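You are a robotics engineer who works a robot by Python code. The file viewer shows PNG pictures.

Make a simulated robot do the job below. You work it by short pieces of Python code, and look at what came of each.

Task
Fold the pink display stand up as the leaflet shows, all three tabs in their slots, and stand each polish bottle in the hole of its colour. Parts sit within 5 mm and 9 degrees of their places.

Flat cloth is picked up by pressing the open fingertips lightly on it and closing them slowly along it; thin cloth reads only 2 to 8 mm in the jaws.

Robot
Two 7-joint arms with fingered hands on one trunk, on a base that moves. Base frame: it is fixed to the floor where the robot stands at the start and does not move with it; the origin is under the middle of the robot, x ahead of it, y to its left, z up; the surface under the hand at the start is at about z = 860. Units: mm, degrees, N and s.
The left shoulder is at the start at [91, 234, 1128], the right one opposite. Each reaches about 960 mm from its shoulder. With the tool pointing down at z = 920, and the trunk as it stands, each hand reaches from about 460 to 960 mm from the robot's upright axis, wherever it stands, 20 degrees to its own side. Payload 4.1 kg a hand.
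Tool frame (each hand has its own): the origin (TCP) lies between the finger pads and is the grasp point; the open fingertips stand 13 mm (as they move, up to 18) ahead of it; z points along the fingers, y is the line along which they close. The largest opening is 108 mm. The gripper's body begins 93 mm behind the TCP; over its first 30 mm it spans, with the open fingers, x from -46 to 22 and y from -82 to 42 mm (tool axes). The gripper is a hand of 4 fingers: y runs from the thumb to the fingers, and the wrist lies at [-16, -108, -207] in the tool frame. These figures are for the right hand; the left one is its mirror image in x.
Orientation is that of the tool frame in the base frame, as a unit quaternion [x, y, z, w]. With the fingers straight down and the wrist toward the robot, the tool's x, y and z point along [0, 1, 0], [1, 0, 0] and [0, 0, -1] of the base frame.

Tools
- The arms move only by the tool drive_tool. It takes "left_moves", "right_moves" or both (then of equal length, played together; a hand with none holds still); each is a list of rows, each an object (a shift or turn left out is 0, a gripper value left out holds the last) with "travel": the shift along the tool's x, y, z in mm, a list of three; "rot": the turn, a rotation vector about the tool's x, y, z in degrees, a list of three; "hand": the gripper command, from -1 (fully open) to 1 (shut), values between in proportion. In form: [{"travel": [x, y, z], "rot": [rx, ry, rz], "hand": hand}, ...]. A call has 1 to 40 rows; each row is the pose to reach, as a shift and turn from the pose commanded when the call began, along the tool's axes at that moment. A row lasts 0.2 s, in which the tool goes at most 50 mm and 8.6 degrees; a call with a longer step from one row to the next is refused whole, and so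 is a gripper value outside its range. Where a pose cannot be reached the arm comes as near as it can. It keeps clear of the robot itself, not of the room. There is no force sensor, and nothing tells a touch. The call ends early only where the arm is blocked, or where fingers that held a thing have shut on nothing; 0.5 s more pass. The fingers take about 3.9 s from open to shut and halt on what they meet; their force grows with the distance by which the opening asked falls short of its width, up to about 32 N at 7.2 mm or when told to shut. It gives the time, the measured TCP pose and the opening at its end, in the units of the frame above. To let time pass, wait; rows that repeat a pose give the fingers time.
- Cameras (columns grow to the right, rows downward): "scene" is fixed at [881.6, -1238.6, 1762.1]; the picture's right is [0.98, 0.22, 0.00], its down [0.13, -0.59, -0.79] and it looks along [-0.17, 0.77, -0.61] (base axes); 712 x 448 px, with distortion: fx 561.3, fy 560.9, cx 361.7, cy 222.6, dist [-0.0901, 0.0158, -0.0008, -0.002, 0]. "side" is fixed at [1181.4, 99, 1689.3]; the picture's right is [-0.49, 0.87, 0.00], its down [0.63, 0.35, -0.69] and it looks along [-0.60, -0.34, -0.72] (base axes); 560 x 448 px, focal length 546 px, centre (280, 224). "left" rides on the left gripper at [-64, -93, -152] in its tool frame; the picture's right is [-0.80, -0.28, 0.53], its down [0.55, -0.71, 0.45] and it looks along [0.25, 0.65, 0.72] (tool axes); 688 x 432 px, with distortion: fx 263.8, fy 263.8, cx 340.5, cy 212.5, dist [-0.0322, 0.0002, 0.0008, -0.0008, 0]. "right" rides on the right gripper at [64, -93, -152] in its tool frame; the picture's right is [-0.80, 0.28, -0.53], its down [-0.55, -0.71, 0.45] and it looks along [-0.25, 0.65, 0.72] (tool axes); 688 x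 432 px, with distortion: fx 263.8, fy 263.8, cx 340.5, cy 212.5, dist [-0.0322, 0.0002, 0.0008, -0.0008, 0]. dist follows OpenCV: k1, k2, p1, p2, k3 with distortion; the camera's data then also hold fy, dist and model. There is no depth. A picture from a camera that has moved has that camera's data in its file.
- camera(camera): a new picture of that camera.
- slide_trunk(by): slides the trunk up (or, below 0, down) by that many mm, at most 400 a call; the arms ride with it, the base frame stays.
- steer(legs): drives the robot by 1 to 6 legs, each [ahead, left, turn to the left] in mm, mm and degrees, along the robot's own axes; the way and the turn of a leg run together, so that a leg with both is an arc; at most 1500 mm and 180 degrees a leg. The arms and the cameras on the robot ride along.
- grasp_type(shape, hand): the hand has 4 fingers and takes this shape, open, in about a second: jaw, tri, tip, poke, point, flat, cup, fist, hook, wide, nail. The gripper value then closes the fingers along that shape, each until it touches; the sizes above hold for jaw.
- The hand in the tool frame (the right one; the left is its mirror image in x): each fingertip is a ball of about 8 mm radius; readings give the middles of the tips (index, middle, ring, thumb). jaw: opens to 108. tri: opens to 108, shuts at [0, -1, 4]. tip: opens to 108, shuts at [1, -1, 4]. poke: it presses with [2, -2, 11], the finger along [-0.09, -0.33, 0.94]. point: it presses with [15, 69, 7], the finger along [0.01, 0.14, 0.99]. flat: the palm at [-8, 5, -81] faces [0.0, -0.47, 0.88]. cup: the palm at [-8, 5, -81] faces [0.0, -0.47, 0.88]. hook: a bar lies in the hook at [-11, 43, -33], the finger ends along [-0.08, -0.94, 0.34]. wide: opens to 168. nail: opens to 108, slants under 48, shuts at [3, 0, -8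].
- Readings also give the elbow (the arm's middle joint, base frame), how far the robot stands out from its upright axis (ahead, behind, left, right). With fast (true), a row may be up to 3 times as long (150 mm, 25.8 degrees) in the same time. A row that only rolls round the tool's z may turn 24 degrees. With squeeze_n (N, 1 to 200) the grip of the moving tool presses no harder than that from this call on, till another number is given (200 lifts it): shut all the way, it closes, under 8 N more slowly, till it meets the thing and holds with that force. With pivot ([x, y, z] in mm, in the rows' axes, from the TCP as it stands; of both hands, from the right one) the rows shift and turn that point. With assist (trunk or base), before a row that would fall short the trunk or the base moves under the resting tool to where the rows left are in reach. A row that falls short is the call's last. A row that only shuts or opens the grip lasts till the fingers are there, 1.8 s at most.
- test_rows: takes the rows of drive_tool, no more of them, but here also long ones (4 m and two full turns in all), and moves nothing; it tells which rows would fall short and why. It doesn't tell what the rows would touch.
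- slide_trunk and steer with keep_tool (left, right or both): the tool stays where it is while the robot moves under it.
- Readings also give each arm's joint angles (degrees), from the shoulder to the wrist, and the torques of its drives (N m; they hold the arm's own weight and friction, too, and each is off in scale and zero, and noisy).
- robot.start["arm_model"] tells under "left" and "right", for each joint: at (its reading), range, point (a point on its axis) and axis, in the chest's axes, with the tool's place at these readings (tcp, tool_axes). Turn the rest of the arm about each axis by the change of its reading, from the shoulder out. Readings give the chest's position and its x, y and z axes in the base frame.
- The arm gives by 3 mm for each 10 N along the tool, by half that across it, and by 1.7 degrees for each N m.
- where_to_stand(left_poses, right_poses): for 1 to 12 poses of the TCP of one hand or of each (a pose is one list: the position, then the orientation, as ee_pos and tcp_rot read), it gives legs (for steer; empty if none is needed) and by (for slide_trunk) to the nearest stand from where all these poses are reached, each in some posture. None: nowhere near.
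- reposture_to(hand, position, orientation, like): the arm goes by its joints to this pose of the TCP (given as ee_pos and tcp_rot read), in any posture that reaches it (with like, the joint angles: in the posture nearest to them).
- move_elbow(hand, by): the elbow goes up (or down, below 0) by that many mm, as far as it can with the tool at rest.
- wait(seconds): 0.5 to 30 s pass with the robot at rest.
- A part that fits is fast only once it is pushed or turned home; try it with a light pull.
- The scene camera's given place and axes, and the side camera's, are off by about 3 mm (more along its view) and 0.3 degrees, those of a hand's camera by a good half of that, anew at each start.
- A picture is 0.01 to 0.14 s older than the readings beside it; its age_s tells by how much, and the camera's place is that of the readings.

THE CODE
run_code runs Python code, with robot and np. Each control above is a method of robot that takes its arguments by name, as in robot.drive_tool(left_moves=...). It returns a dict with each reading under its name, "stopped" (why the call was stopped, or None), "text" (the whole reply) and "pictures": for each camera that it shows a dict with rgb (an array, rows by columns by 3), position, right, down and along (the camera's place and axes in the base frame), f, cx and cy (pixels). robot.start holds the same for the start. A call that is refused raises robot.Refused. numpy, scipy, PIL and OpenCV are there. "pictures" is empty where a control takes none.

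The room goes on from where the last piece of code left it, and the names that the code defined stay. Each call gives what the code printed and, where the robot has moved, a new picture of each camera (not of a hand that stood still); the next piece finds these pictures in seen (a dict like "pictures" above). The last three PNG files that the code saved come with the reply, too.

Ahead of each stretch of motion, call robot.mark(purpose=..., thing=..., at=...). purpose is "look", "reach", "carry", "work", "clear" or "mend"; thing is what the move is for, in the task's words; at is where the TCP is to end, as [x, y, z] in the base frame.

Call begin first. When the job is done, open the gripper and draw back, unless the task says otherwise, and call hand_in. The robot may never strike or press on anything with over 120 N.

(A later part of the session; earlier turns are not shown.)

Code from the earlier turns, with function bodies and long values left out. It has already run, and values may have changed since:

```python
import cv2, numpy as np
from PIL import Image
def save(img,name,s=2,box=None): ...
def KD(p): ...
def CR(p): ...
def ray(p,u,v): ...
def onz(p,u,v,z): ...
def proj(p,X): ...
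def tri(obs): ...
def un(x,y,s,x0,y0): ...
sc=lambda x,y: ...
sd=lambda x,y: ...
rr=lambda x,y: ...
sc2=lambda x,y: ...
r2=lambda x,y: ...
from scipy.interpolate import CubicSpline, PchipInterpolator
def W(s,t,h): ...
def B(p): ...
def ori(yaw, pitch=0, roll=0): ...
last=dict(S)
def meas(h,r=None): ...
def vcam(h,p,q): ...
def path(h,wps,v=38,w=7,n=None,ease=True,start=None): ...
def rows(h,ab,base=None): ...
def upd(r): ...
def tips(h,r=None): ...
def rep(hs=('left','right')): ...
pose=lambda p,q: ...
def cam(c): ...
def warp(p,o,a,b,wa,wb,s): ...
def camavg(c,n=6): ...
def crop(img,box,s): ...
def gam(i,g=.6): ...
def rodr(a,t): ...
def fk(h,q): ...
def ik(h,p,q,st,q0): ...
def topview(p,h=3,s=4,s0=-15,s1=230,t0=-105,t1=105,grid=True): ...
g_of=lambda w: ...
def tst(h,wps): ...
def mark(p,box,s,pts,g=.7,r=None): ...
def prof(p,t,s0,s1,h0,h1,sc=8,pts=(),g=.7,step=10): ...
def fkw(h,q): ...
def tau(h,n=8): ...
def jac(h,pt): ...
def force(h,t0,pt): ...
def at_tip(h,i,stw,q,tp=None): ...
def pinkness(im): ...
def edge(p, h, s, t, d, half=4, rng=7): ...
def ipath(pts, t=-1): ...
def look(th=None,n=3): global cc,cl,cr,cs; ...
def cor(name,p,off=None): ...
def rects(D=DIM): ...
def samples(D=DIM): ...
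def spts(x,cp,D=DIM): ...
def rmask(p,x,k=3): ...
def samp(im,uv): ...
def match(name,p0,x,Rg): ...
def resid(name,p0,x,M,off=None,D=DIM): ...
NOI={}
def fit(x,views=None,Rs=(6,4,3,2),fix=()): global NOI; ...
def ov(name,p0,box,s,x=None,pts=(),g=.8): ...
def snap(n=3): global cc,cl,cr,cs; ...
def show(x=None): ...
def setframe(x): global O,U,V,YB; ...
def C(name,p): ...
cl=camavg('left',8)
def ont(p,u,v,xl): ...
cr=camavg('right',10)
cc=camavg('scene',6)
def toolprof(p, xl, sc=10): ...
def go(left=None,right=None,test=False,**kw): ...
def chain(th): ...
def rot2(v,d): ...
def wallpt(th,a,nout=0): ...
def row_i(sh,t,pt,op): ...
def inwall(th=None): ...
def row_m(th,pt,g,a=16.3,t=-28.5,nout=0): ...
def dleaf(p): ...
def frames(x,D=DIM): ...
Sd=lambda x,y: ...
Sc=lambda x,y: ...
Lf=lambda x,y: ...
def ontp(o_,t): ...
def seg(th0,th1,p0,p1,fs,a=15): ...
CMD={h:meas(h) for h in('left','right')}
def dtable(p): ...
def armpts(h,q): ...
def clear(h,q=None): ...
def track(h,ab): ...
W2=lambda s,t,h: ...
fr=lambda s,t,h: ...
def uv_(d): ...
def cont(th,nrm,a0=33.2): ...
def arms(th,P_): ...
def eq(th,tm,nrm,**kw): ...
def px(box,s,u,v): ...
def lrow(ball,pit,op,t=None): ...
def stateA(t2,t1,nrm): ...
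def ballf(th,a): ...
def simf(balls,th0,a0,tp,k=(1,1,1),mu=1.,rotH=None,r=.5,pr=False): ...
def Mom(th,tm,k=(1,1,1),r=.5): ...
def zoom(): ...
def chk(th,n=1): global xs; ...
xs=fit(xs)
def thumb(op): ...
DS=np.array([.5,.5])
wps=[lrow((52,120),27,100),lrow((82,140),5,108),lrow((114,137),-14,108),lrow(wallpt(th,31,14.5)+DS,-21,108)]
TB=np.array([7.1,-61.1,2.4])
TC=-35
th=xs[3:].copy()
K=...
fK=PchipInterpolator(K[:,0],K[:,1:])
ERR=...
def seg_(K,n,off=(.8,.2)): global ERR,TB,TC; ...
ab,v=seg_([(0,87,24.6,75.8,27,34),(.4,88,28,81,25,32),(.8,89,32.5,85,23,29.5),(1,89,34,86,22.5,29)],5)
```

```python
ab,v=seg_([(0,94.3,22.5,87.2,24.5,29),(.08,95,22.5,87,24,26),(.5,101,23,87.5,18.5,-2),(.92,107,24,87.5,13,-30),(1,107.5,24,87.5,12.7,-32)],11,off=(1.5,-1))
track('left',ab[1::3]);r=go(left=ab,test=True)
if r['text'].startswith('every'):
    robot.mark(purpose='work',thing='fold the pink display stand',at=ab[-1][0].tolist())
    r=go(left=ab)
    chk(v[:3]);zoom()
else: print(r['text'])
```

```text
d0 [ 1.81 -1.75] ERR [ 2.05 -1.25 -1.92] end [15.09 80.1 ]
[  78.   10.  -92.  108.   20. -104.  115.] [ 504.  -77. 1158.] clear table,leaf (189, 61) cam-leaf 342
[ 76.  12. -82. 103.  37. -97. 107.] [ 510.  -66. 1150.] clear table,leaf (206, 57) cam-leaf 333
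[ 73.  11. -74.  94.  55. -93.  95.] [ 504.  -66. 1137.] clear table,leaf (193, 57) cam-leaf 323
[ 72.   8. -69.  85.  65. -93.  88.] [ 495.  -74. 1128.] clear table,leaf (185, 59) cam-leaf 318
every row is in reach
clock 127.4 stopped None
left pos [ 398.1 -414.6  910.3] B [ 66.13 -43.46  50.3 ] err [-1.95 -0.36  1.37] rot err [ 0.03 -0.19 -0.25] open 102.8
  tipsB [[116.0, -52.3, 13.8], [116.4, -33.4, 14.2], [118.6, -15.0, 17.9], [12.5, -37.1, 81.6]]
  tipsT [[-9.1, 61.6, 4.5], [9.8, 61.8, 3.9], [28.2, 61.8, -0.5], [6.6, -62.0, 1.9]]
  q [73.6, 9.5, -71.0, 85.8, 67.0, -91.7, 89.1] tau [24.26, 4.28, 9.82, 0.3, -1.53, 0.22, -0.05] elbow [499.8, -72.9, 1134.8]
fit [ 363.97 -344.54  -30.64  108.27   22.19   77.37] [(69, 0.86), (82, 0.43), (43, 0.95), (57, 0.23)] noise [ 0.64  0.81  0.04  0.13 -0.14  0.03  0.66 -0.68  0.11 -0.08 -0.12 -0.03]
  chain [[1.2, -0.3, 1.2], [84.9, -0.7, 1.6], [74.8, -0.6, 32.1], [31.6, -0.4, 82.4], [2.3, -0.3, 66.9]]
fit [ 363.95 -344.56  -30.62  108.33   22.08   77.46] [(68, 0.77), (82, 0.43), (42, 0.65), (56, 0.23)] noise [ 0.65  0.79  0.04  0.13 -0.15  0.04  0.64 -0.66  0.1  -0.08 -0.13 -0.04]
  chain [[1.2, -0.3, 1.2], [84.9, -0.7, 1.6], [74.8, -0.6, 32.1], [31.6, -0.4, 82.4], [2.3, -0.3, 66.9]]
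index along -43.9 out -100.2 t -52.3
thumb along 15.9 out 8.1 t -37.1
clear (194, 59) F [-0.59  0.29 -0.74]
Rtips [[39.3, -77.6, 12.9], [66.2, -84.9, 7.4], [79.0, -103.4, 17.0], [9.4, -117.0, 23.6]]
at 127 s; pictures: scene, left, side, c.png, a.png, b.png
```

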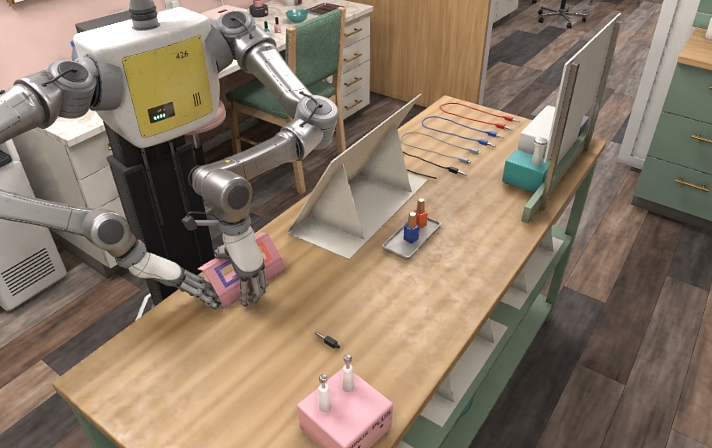

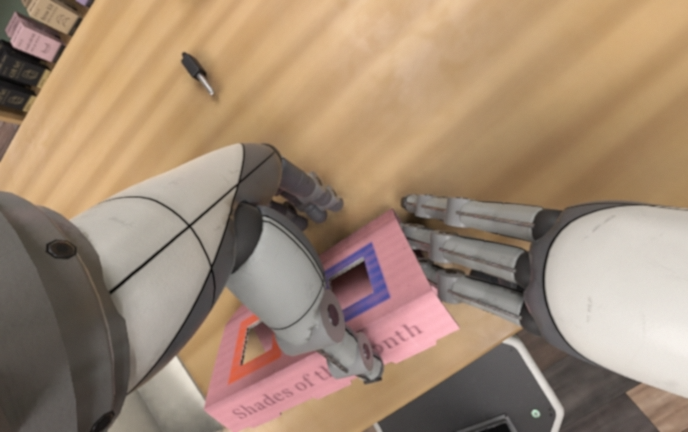

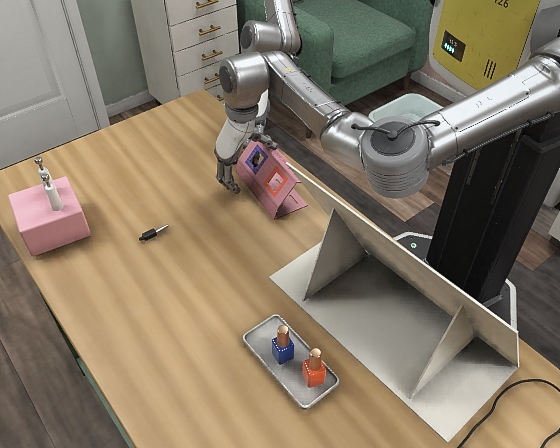

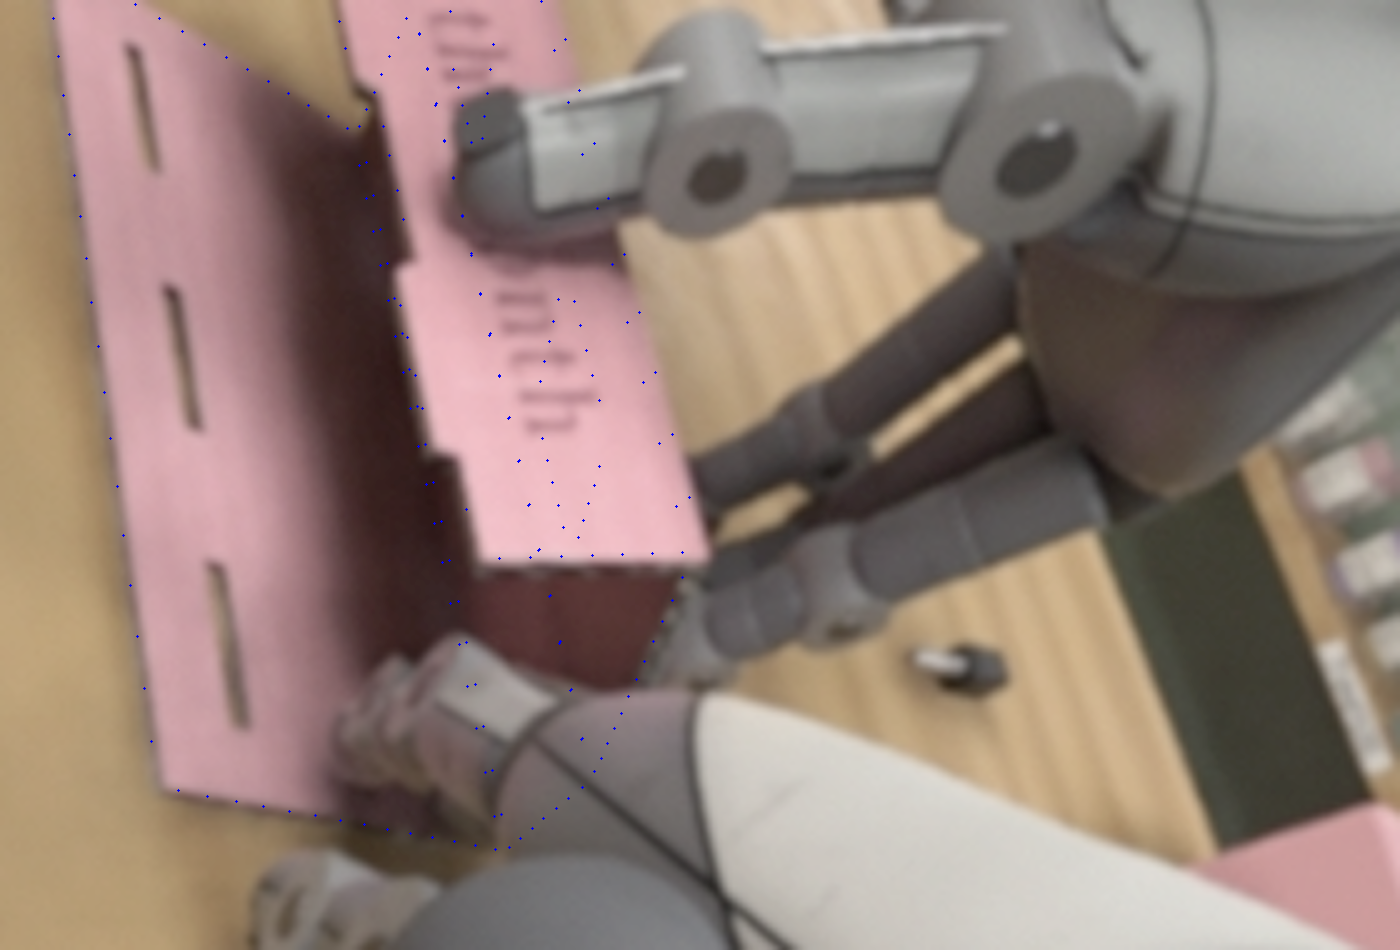

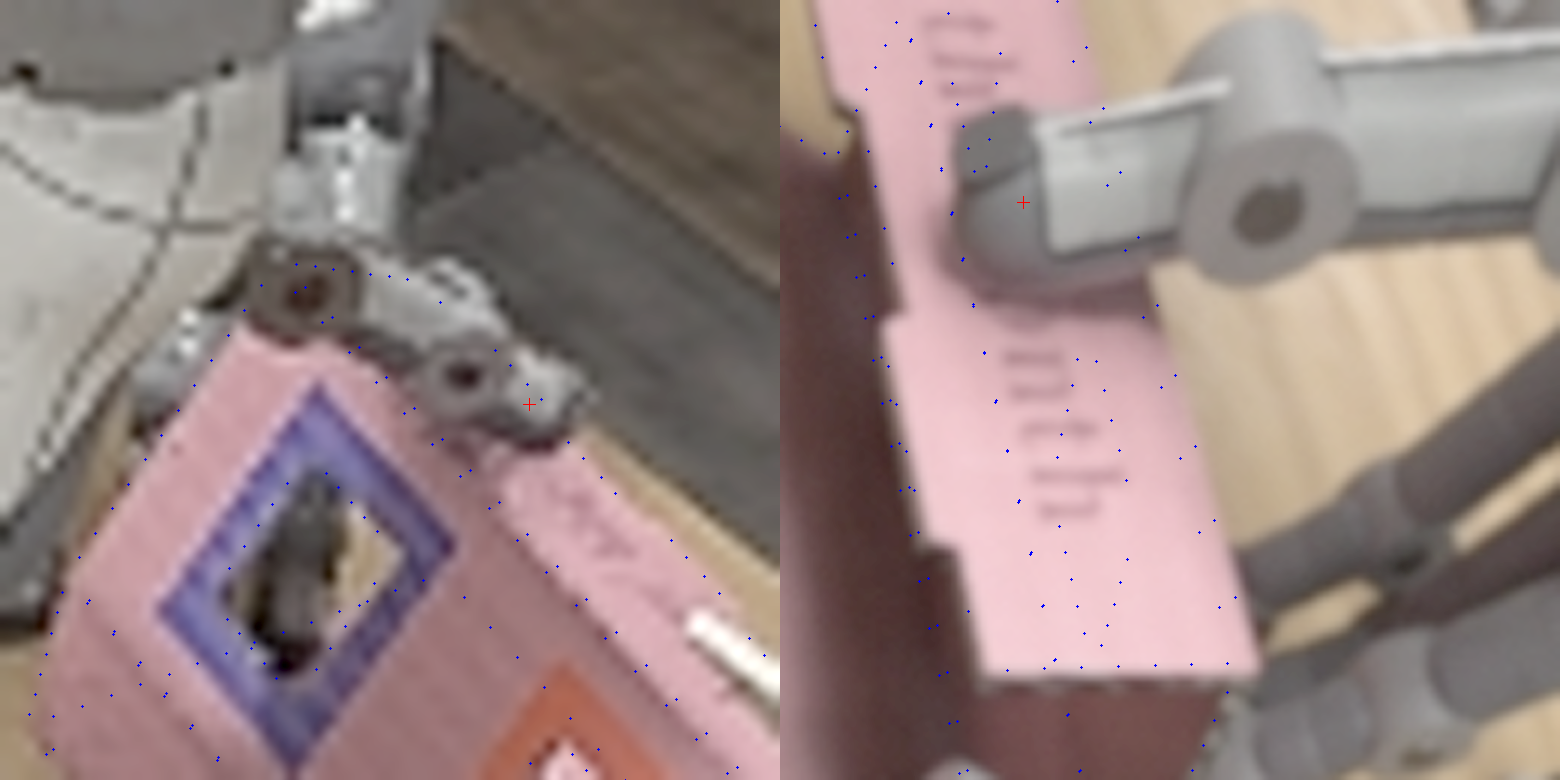

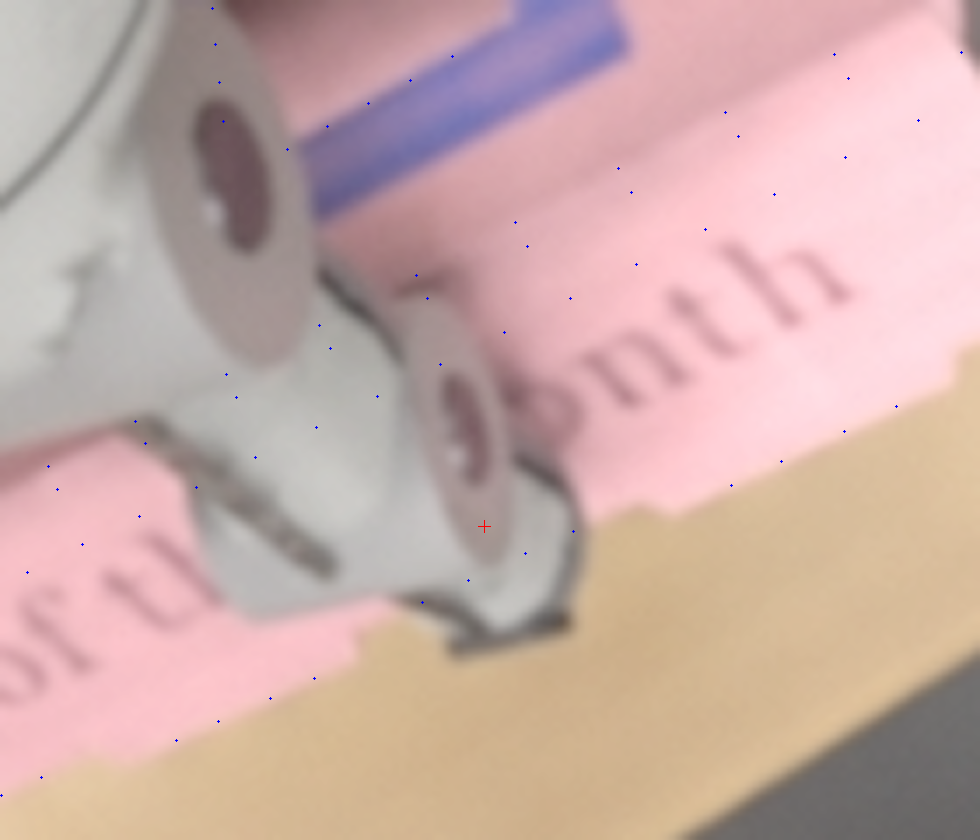

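```python
ab,v=seg_([(0,108.3,22.1,77.5,16.8,-32),(.45,102,35,87,14.3,-29.5),(1,98,48,88,13.5,-23.5)],6,off=(3.2,-2.3))
for p,q,g in ab: print(B(p+q.apply(last['left_fingertips'][0])),B(p+q.apply(last['left_fingertips'][3])))
robot.mark(purpose='work',thing='fold the pink display stand',at=ab[-1][0].tolist())
r=go(left=ab)
chk((105,36,92));zoom()
```

```text
d0 [ 1.75 -1.43] ERR [ 1.97  0.63 -1.39] end [11.08 62.59]
[119.41 -52.2   10.5 ] [ 15.15 -36.5   76.93]
[120.88 -52.2    9.19] [ 15.49 -36.5   73.82]
[121.86 -52.2    8.41] [ 15.14 -36.5   70.82]
[122.94 -52.2    8.29] [ 14.59 -36.5   67.82]
[124.2  -52.2    8.75] [ 13.93 -36.5   64.66]
[125.36 -52.2    9.53] [ 13.05 -36.5   61.2 ]
clock 129.0 stopped None
left pos [ 398.4 -414.1  898.8] B [ 66.14 -42.87  38.8 ] err [-4.53  0.23  0.58] rot err [ 0.35 -0.26  0.24] open 103.5
  tipsB [[120.6, -52.2, 9.8], [121.1, -33.3, 10.2], [122.9, -14.9, 14.1], [7.2, -35.2, 63.6]]
  tipsT [[-9.1, 61.6, 4.5], [9.8, 61.8, 3.9], [28.2, 61.8, -0.5], [7.4, -64.0, 1.1]]
  q [72.6, 10.4, -74.7, 91.2, 58.1, -90.4, 94.2] tau [23.84, 5.36, 8.83, -0.95, -2.15, 0.06, 0.07] elbow [502.7, -65.5, 1129.6]
fit [ 363.92 -344.45  -30.74  108.85   31.89   90.81] [(68, 0.94), (74, 0.75), (33, 0.35), (56, 0.34)] noise [-0.94 -0.29  0.25 -0.07  0.05 -0.04 -0.04 -0.05  0.43  0.04 -0.01 -0.01]
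  chain [[1.1, -0.2, 1.2], [84.8, -0.7, 1.6], [74.4, -0.7, 32.1], [22.9, -0.4, 73.8], [2.2, -0.3, 47.8]]
fit [ 363.92 -344.44  -30.75  108.91   31.78   90.84] [(69, 0.78), (73, 0.58), (33, 0.34), (55, 0.32)] noise [-0.94 -0.28  0.23 -0.07  0.05 -0.04 -0.03 -0.06  0.41  0.04 -0.01 -0.01]
  chain [[1.1, -0.2, 1.2], [84.8, -0.7, 1.6], [74.4, -0.7, 32.1], [22.9, -0.4, 73.8], [2.2, -0.2, 47.8]]
index along -11.8 out -116.9 t -52.2
thumb along 16.7 out 5.4 t -35.2
clear (187, 56) F [ 0.05 -0.15  0.78]
Rtips [[39.6, -77.6, 13.0], [66.5, -84.9, 7.5], [79.2, -103.4, 17.2], [9.6, -116.9, 23.8]]
at 129 s; pictures: scene, left, side, c.png, a.png, b.png
```

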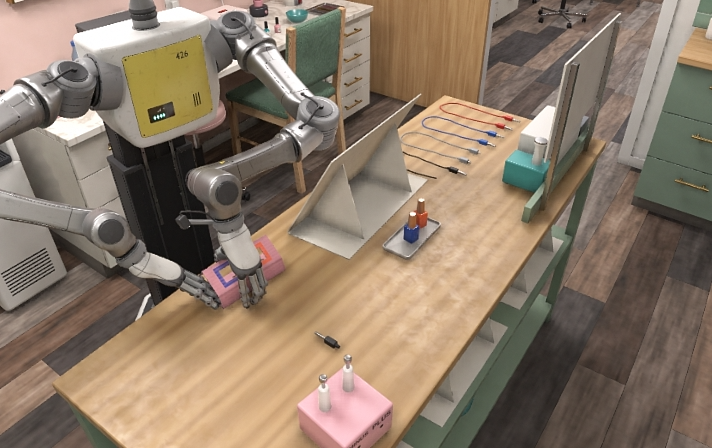

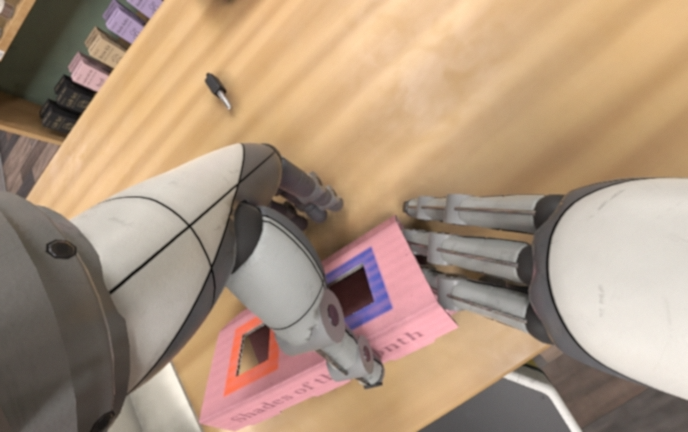

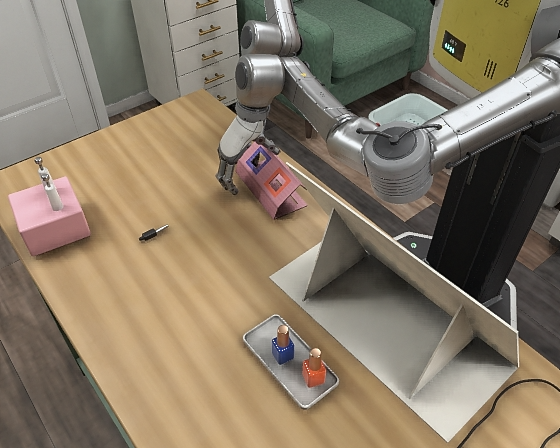

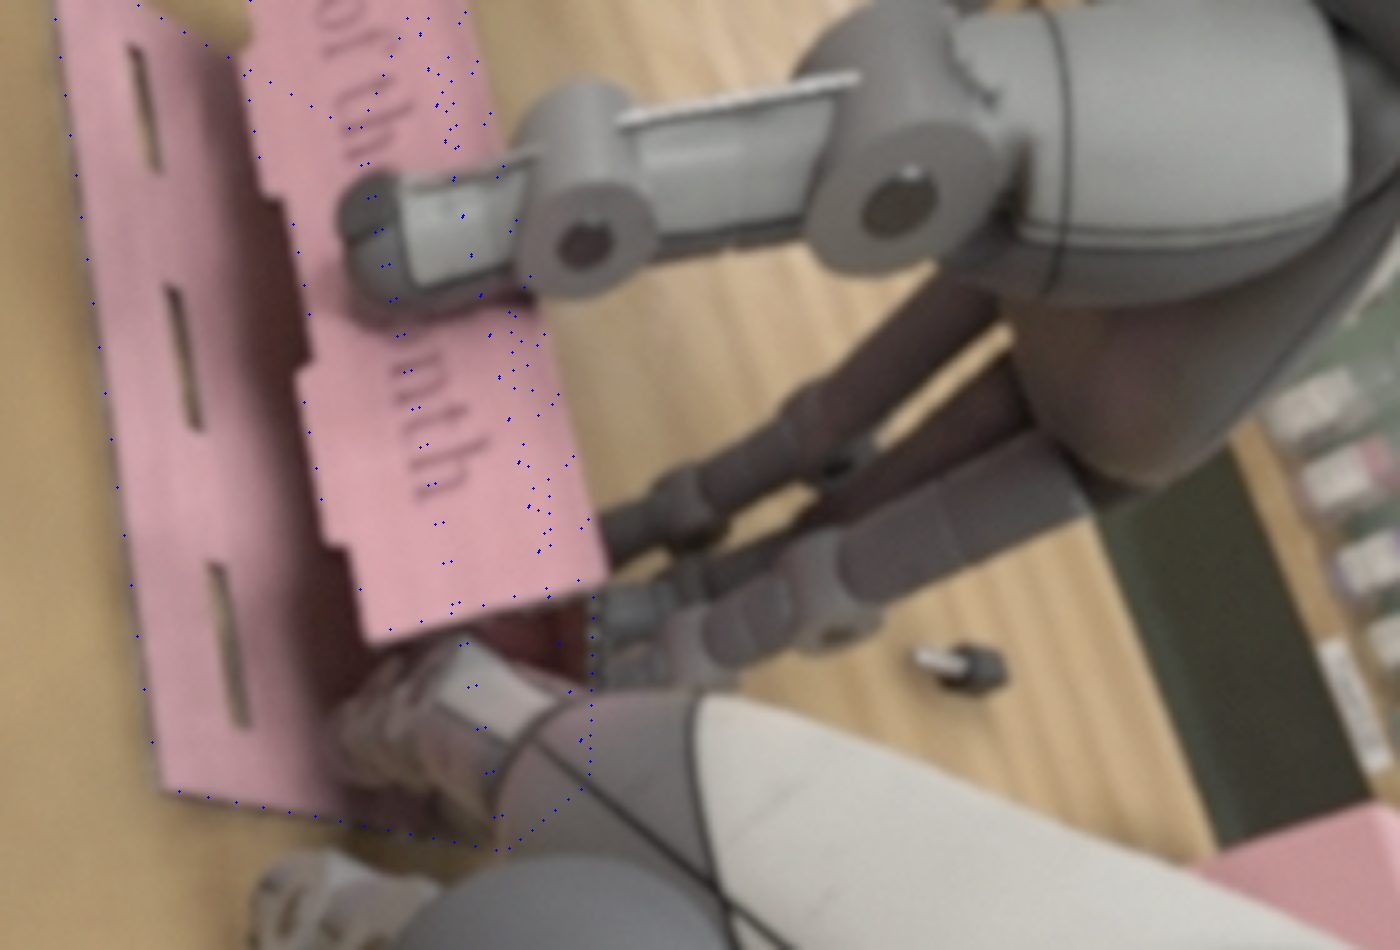

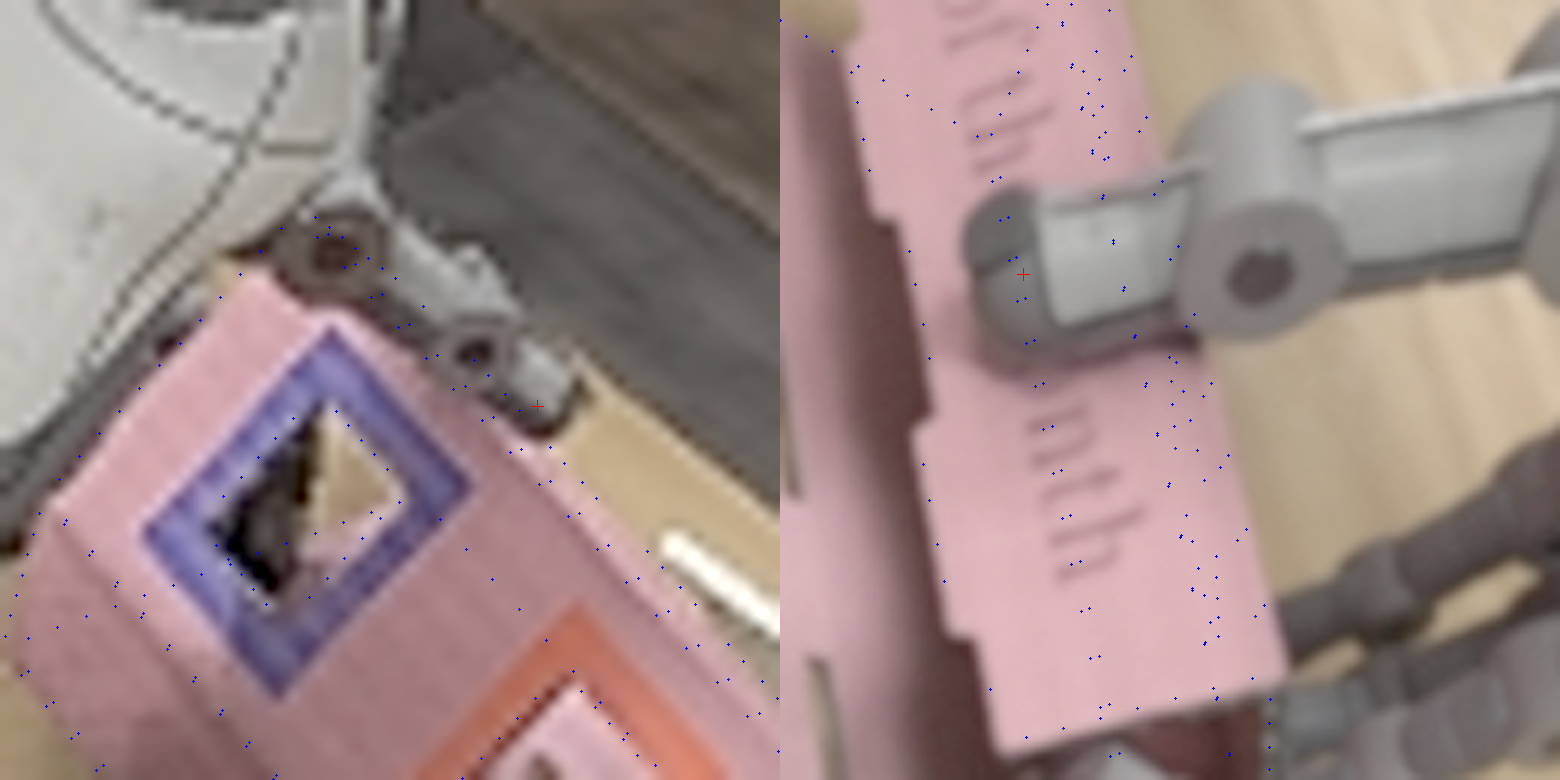

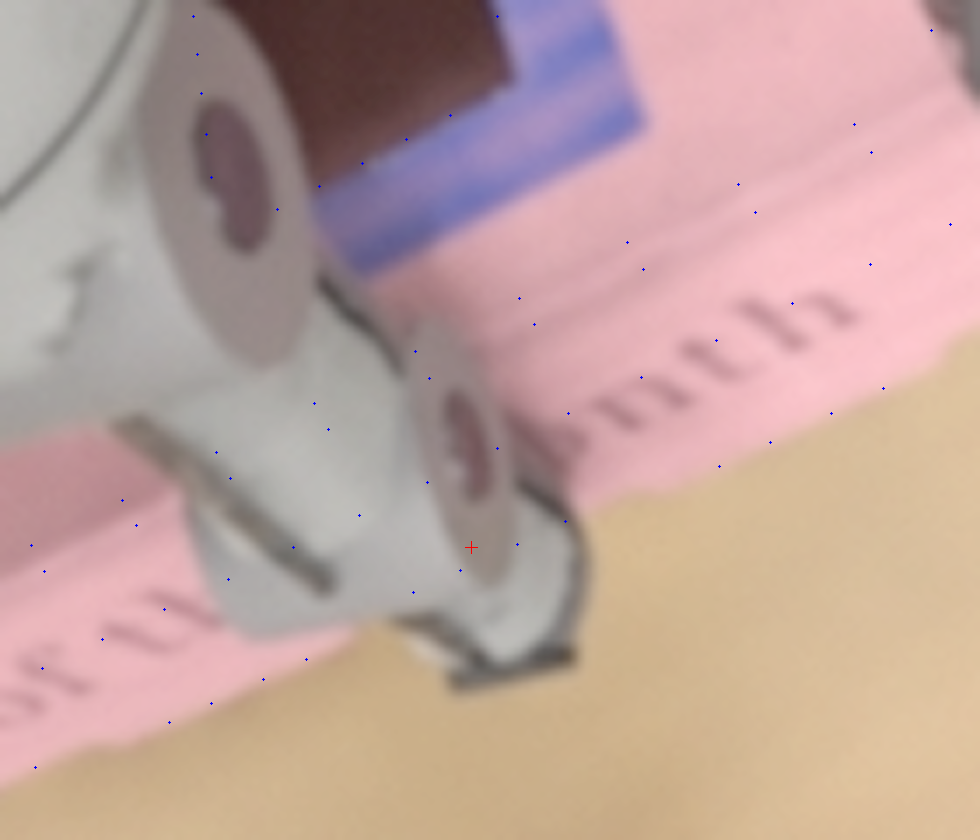

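```python
RB=5.4
ab,v=seg_([(0,108.9,31.8,90.8,17.5,-23.5),(.33,107,43,90,17.5,-14),(.68,101,57,90,17.5,-6),(1,96,70,90,17.5,2)],7,off=(1.3,0))
for p,q,g in ab[:3]: print(B(p+q.apply(last['left_fingertips'][0])),B(p+q.apply(last['left_fingertips'][3])))
robot.mark(purpose='work',thing='fold the pink display stand',at=ab[-1][0].tolist())
r=go(left=ab)
chk(v[:3]);zoom()
```

```text
d0 [ 1.51 -0.15] ERR [ 4.37 -0.49 -0.9 ] end [ 6.43 33.67]
[127.05 -52.2   13.63] [  9.51 -35.7   58.02]
[128.61 -52.2   17.38] [  8.27 -35.7   53.49]
[130.12 -52.2   20.44] [  7.79 -35.7   49.1 ]
clock 130.9 stopped None
left pos [ 403.4 -418.   896.7] B [ 72.42 -43.71  36.7 ] err [-2.29 -0.61  0.59] rot err [ 0.31 -0.04 -0.05] open 103.2
  tipsB [[134.1, -52.8, 34.0], [134.3, -33.9, 34.6], [134.2, -15.5, 39.0], [9.5, -35.0, 34.2]]
  tipsT [[-9.1, 61.6, 4.5], [9.8, 61.8, 3.9], [28.2, 61.8, -0.5], [8.8, -63.0, 0.6]]
  q [72.3, 10.7, -87.3, 101.4, 31.9, -94.1, 109.4] tau [22.86, 3.52, 10.32, -0.17, -2.14, -0.18, -0.03] elbow [503.7, -61.5, 1121.9]
fit [ 365.55 -344.3   -31.33   89.22   82.1    79.  ] [(56, 0.53), (76, 0.65), (37, 1.28), (51, 0.8)] noise [ 0.15 -0.01 -0.25  0.    0.02 -0.03  0.16  0.1  -0.05 -0.01 -0.   -0.01]
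  chain [[2.5, 0.7, 1.2], [86.2, -0.7, 1.5], [86.4, -0.7, 33.8], [20.8, 0.4, 43.6], [9.6, 0.6, 12.4]]
fit [ 365.53 -344.33  -31.28   89.34   82.15   79.09] [(56, 0.53), (76, 0.5), (35, 0.79), (50, 0.66)] noise [ 0.17  0.01 -0.15  0.    0.01 -0.01  0.16  0.1   0.03  0.02 -0.01 -0.02]
  chain [[2.5, 0.7, 1.2], [86.2, -0.6, 1.5], [86.3, -0.6, 33.8], [20.7, 0.4, 43.4], [9.7, 0.6, 12.1]]
index along -30.0 out -112.2 t -52.8
thumb along 11.2 out 5.4 t -35.0
clear (166, 52) F [-0.39 -0.19  0.62]
Rtips [[40.5, -77.5, 13.1], [65.7, -84.0, 7.8], [79.3, -103.6, 17.1], [9.7, -117.1, 23.7]]
at 131 s; pictures: scene, right, left, side, c.png, a.png, b.png
```

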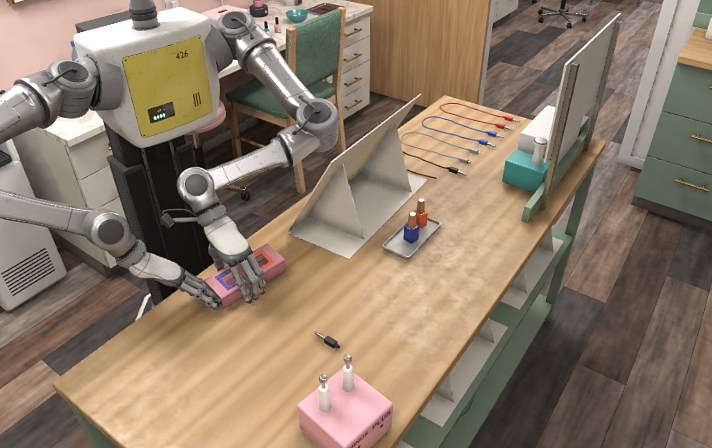

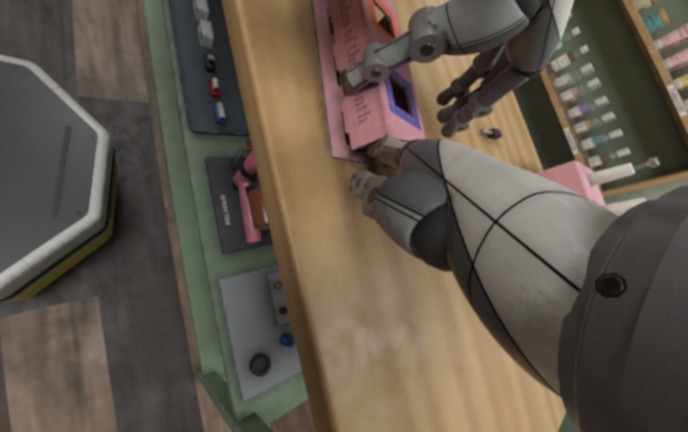

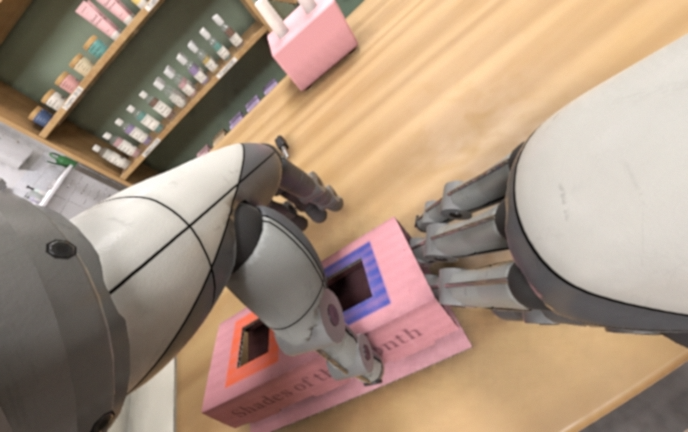

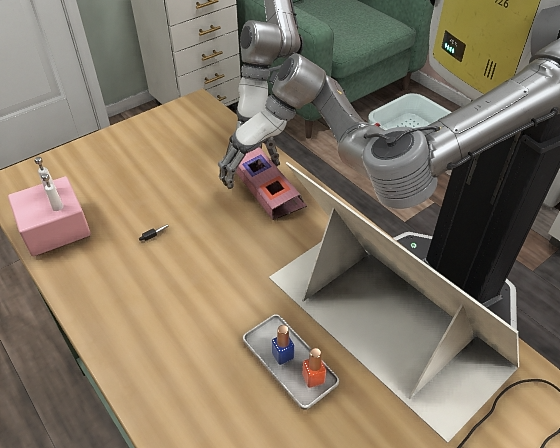

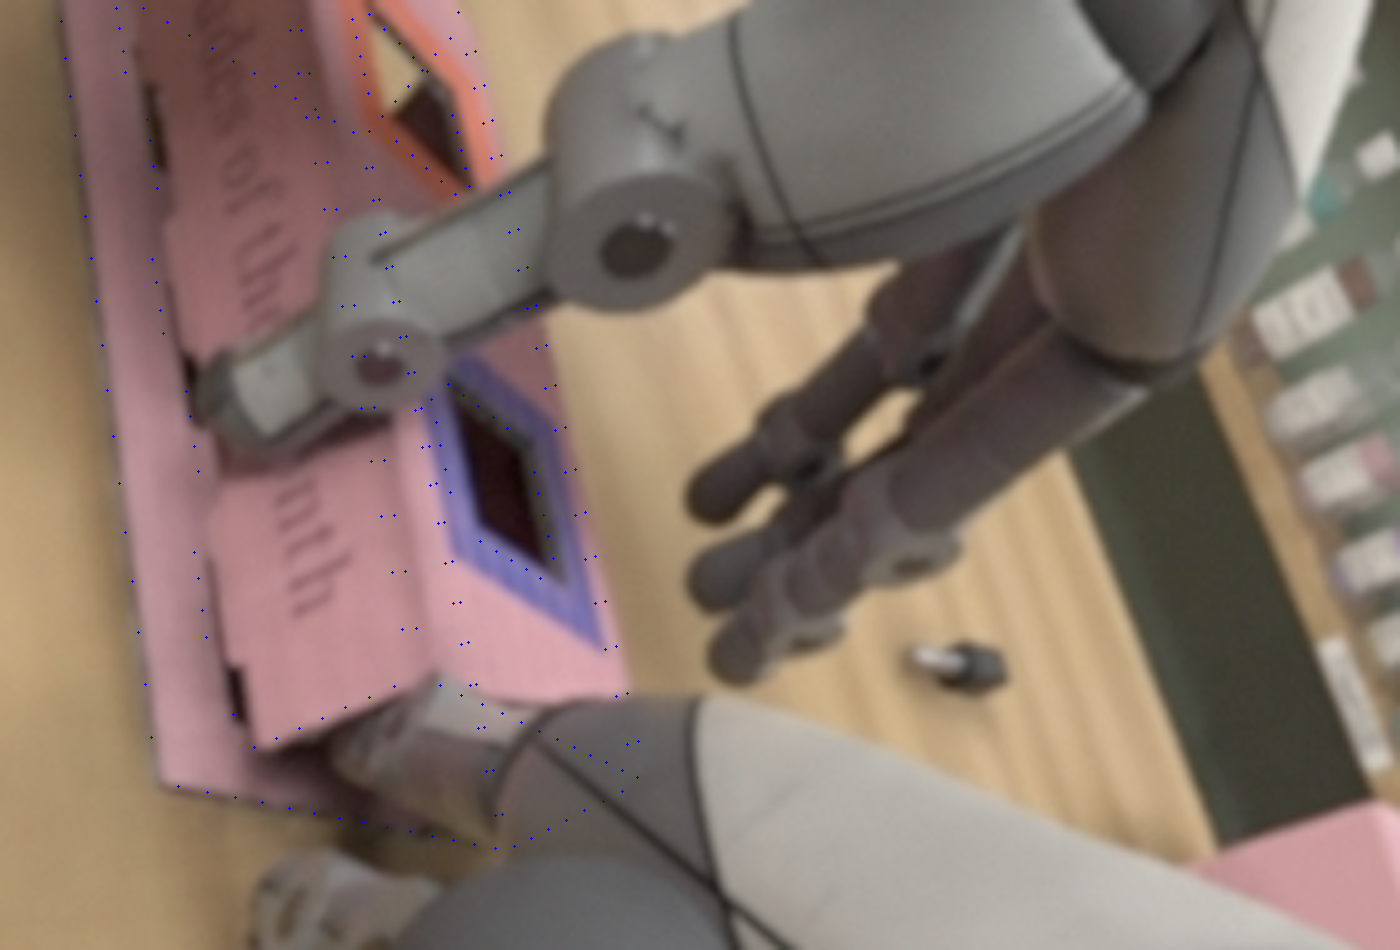

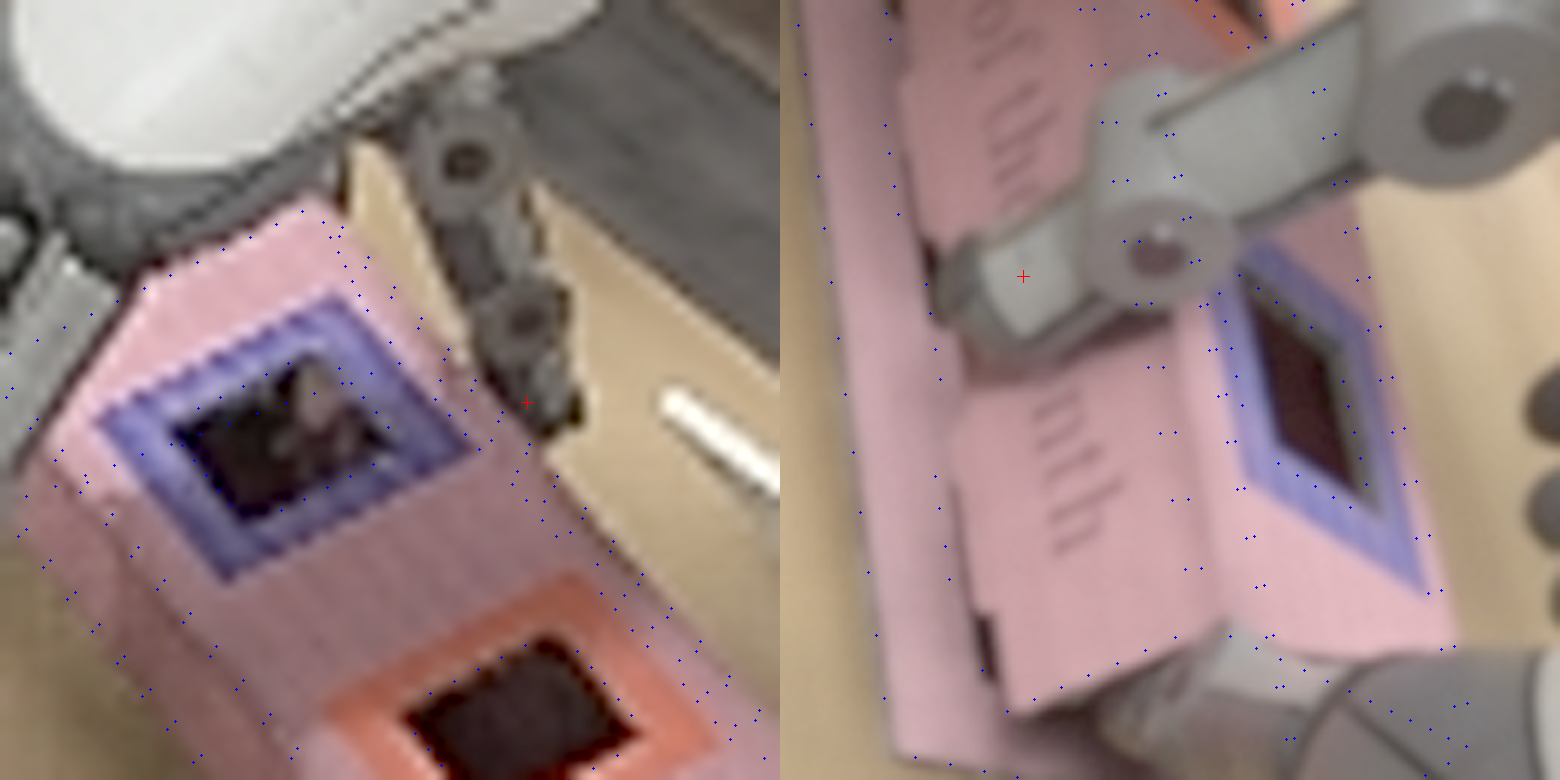

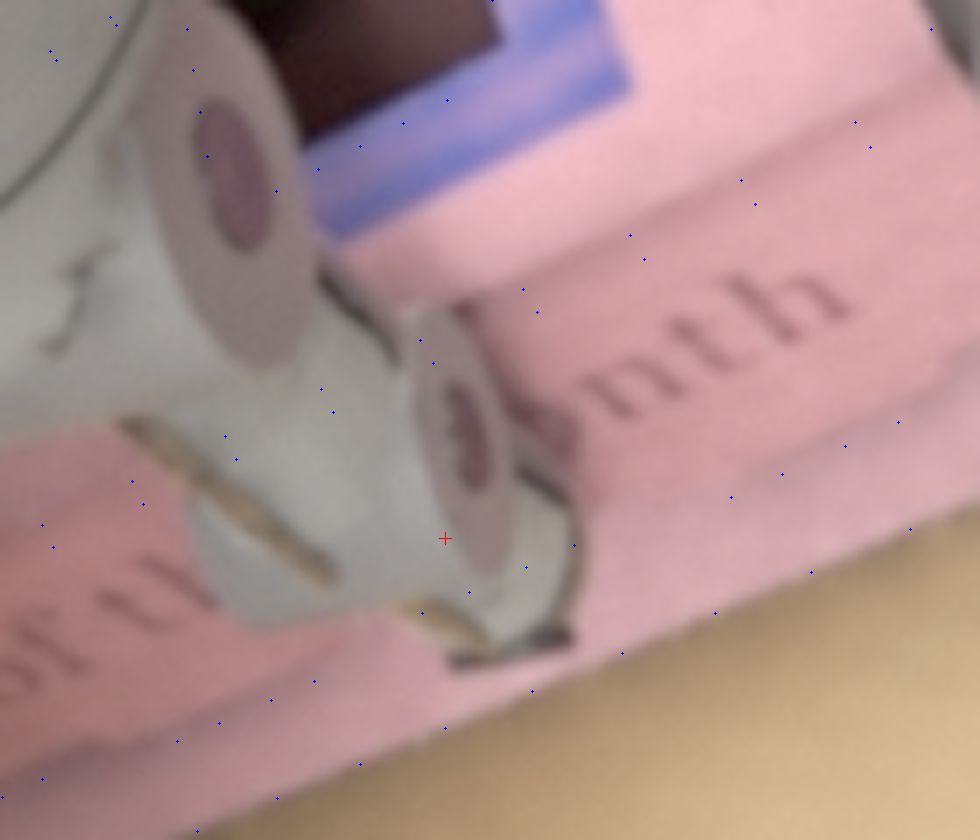

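```python
snap(3);xs=fit(xs);setframe(xs);inwall();rep()
CL_=cor('left',C('left',cl),NOI['left']);CR_=cor('right',C('right',cr),NOI['right'])
pts=[W(s,t,2.5) for s in(15.25,19.75) for t in(-76,-44,-16,16,44,76)]+[W(s,-90,h) for s in(19,25) for h in(5,15,25,32)]
Image.fromarray(ov('right',cr,(310,90,430,200),9,None,pts=pts,g=.6)).save('c.png')
Image.fromarray(ov('left',cl,(380,220,520,360),7,None,pts=pts,g=.7)).save('b.png')
Image.fromarray(ov('scene',cc,(180,255,250,320),14,None,pts=pts[12:],g=.7)).save('a.png')
```

```text
fit [ 365.56 -344.34  -31.32   89.31   82.06   79.14] [(61, 0.53), (81, 0.53), (35, 1.05), (50, 0.65)] noise [ 0.17 -0.02 -0.19  0.    0.01 -0.02  0.17  0.04 -0.02 -0.01 -0.01 -0.02]
  chain [[2.5, 0.7, 1.2], [86.2, -0.7, 1.5], [86.3, -0.7, 33.8], [20.8, 0.4, 43.6], [9.7, 0.6, 12.3]]
index along -29.5 out -110.6 t -51.3
thumb along 12.0 out 7.2 t -35.5
clock 130.9 stopped None
left pos [ 403.4 -418.   896.7] B [ 70.61 -43.26  36.7 ] err [-2.28 -0.64  0.59] rot err [ 0.31 -0.04 -0.05] open 103.2
  tipsB [[132.5, -51.3, 34.0], [132.3, -32.4, 34.6], [131.9, -14.0, 39.0], [7.5, -35.5, 34.2]]
  tipsT [[-9.1, 61.6, 4.5], [9.8, 61.8, 3.9], [28.2, 61.8, -0.5], [8.8, -63.0, 0.6]]
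  q [72.3, 10.7, -87.3, 101.4, 31.9, -94.1, 109.4] tau [22.86, 3.52, 10.32, -0.17, -2.14, -0.18, -0.03] elbow [503.7, -61.5, 1121.9]
right pos [ 265.7 -486.8  863.9] B [ -11.26 -173.61    3.9 ] err [1.14 2.99 7.26] rot err [-3.1  -0.36  0.11] open 0.0
  tipsB [[39.3, -77.6, 13.1], [64.5, -83.6, 7.8], [78.5, -103.1, 17.1], [9.1, -117.7, 23.7]]
  tipsT [[12.3, 104.7, -27.4], [-11.1, 115.3, -20.9], [-34.6, 106.4, -26.1], [12.9, 53.5, -30.1]]
  q [62.4, 83.0, -101.7, 133.2, 35.4, -32.8, 33.1] tau [6.79, 10.59, 1.2, 0.74, 0.5, -1.43, 0.19] elbow [-74.3, -620.4, 1259.8]
at 131 s; pictures: c.png, b.png, a.png
```

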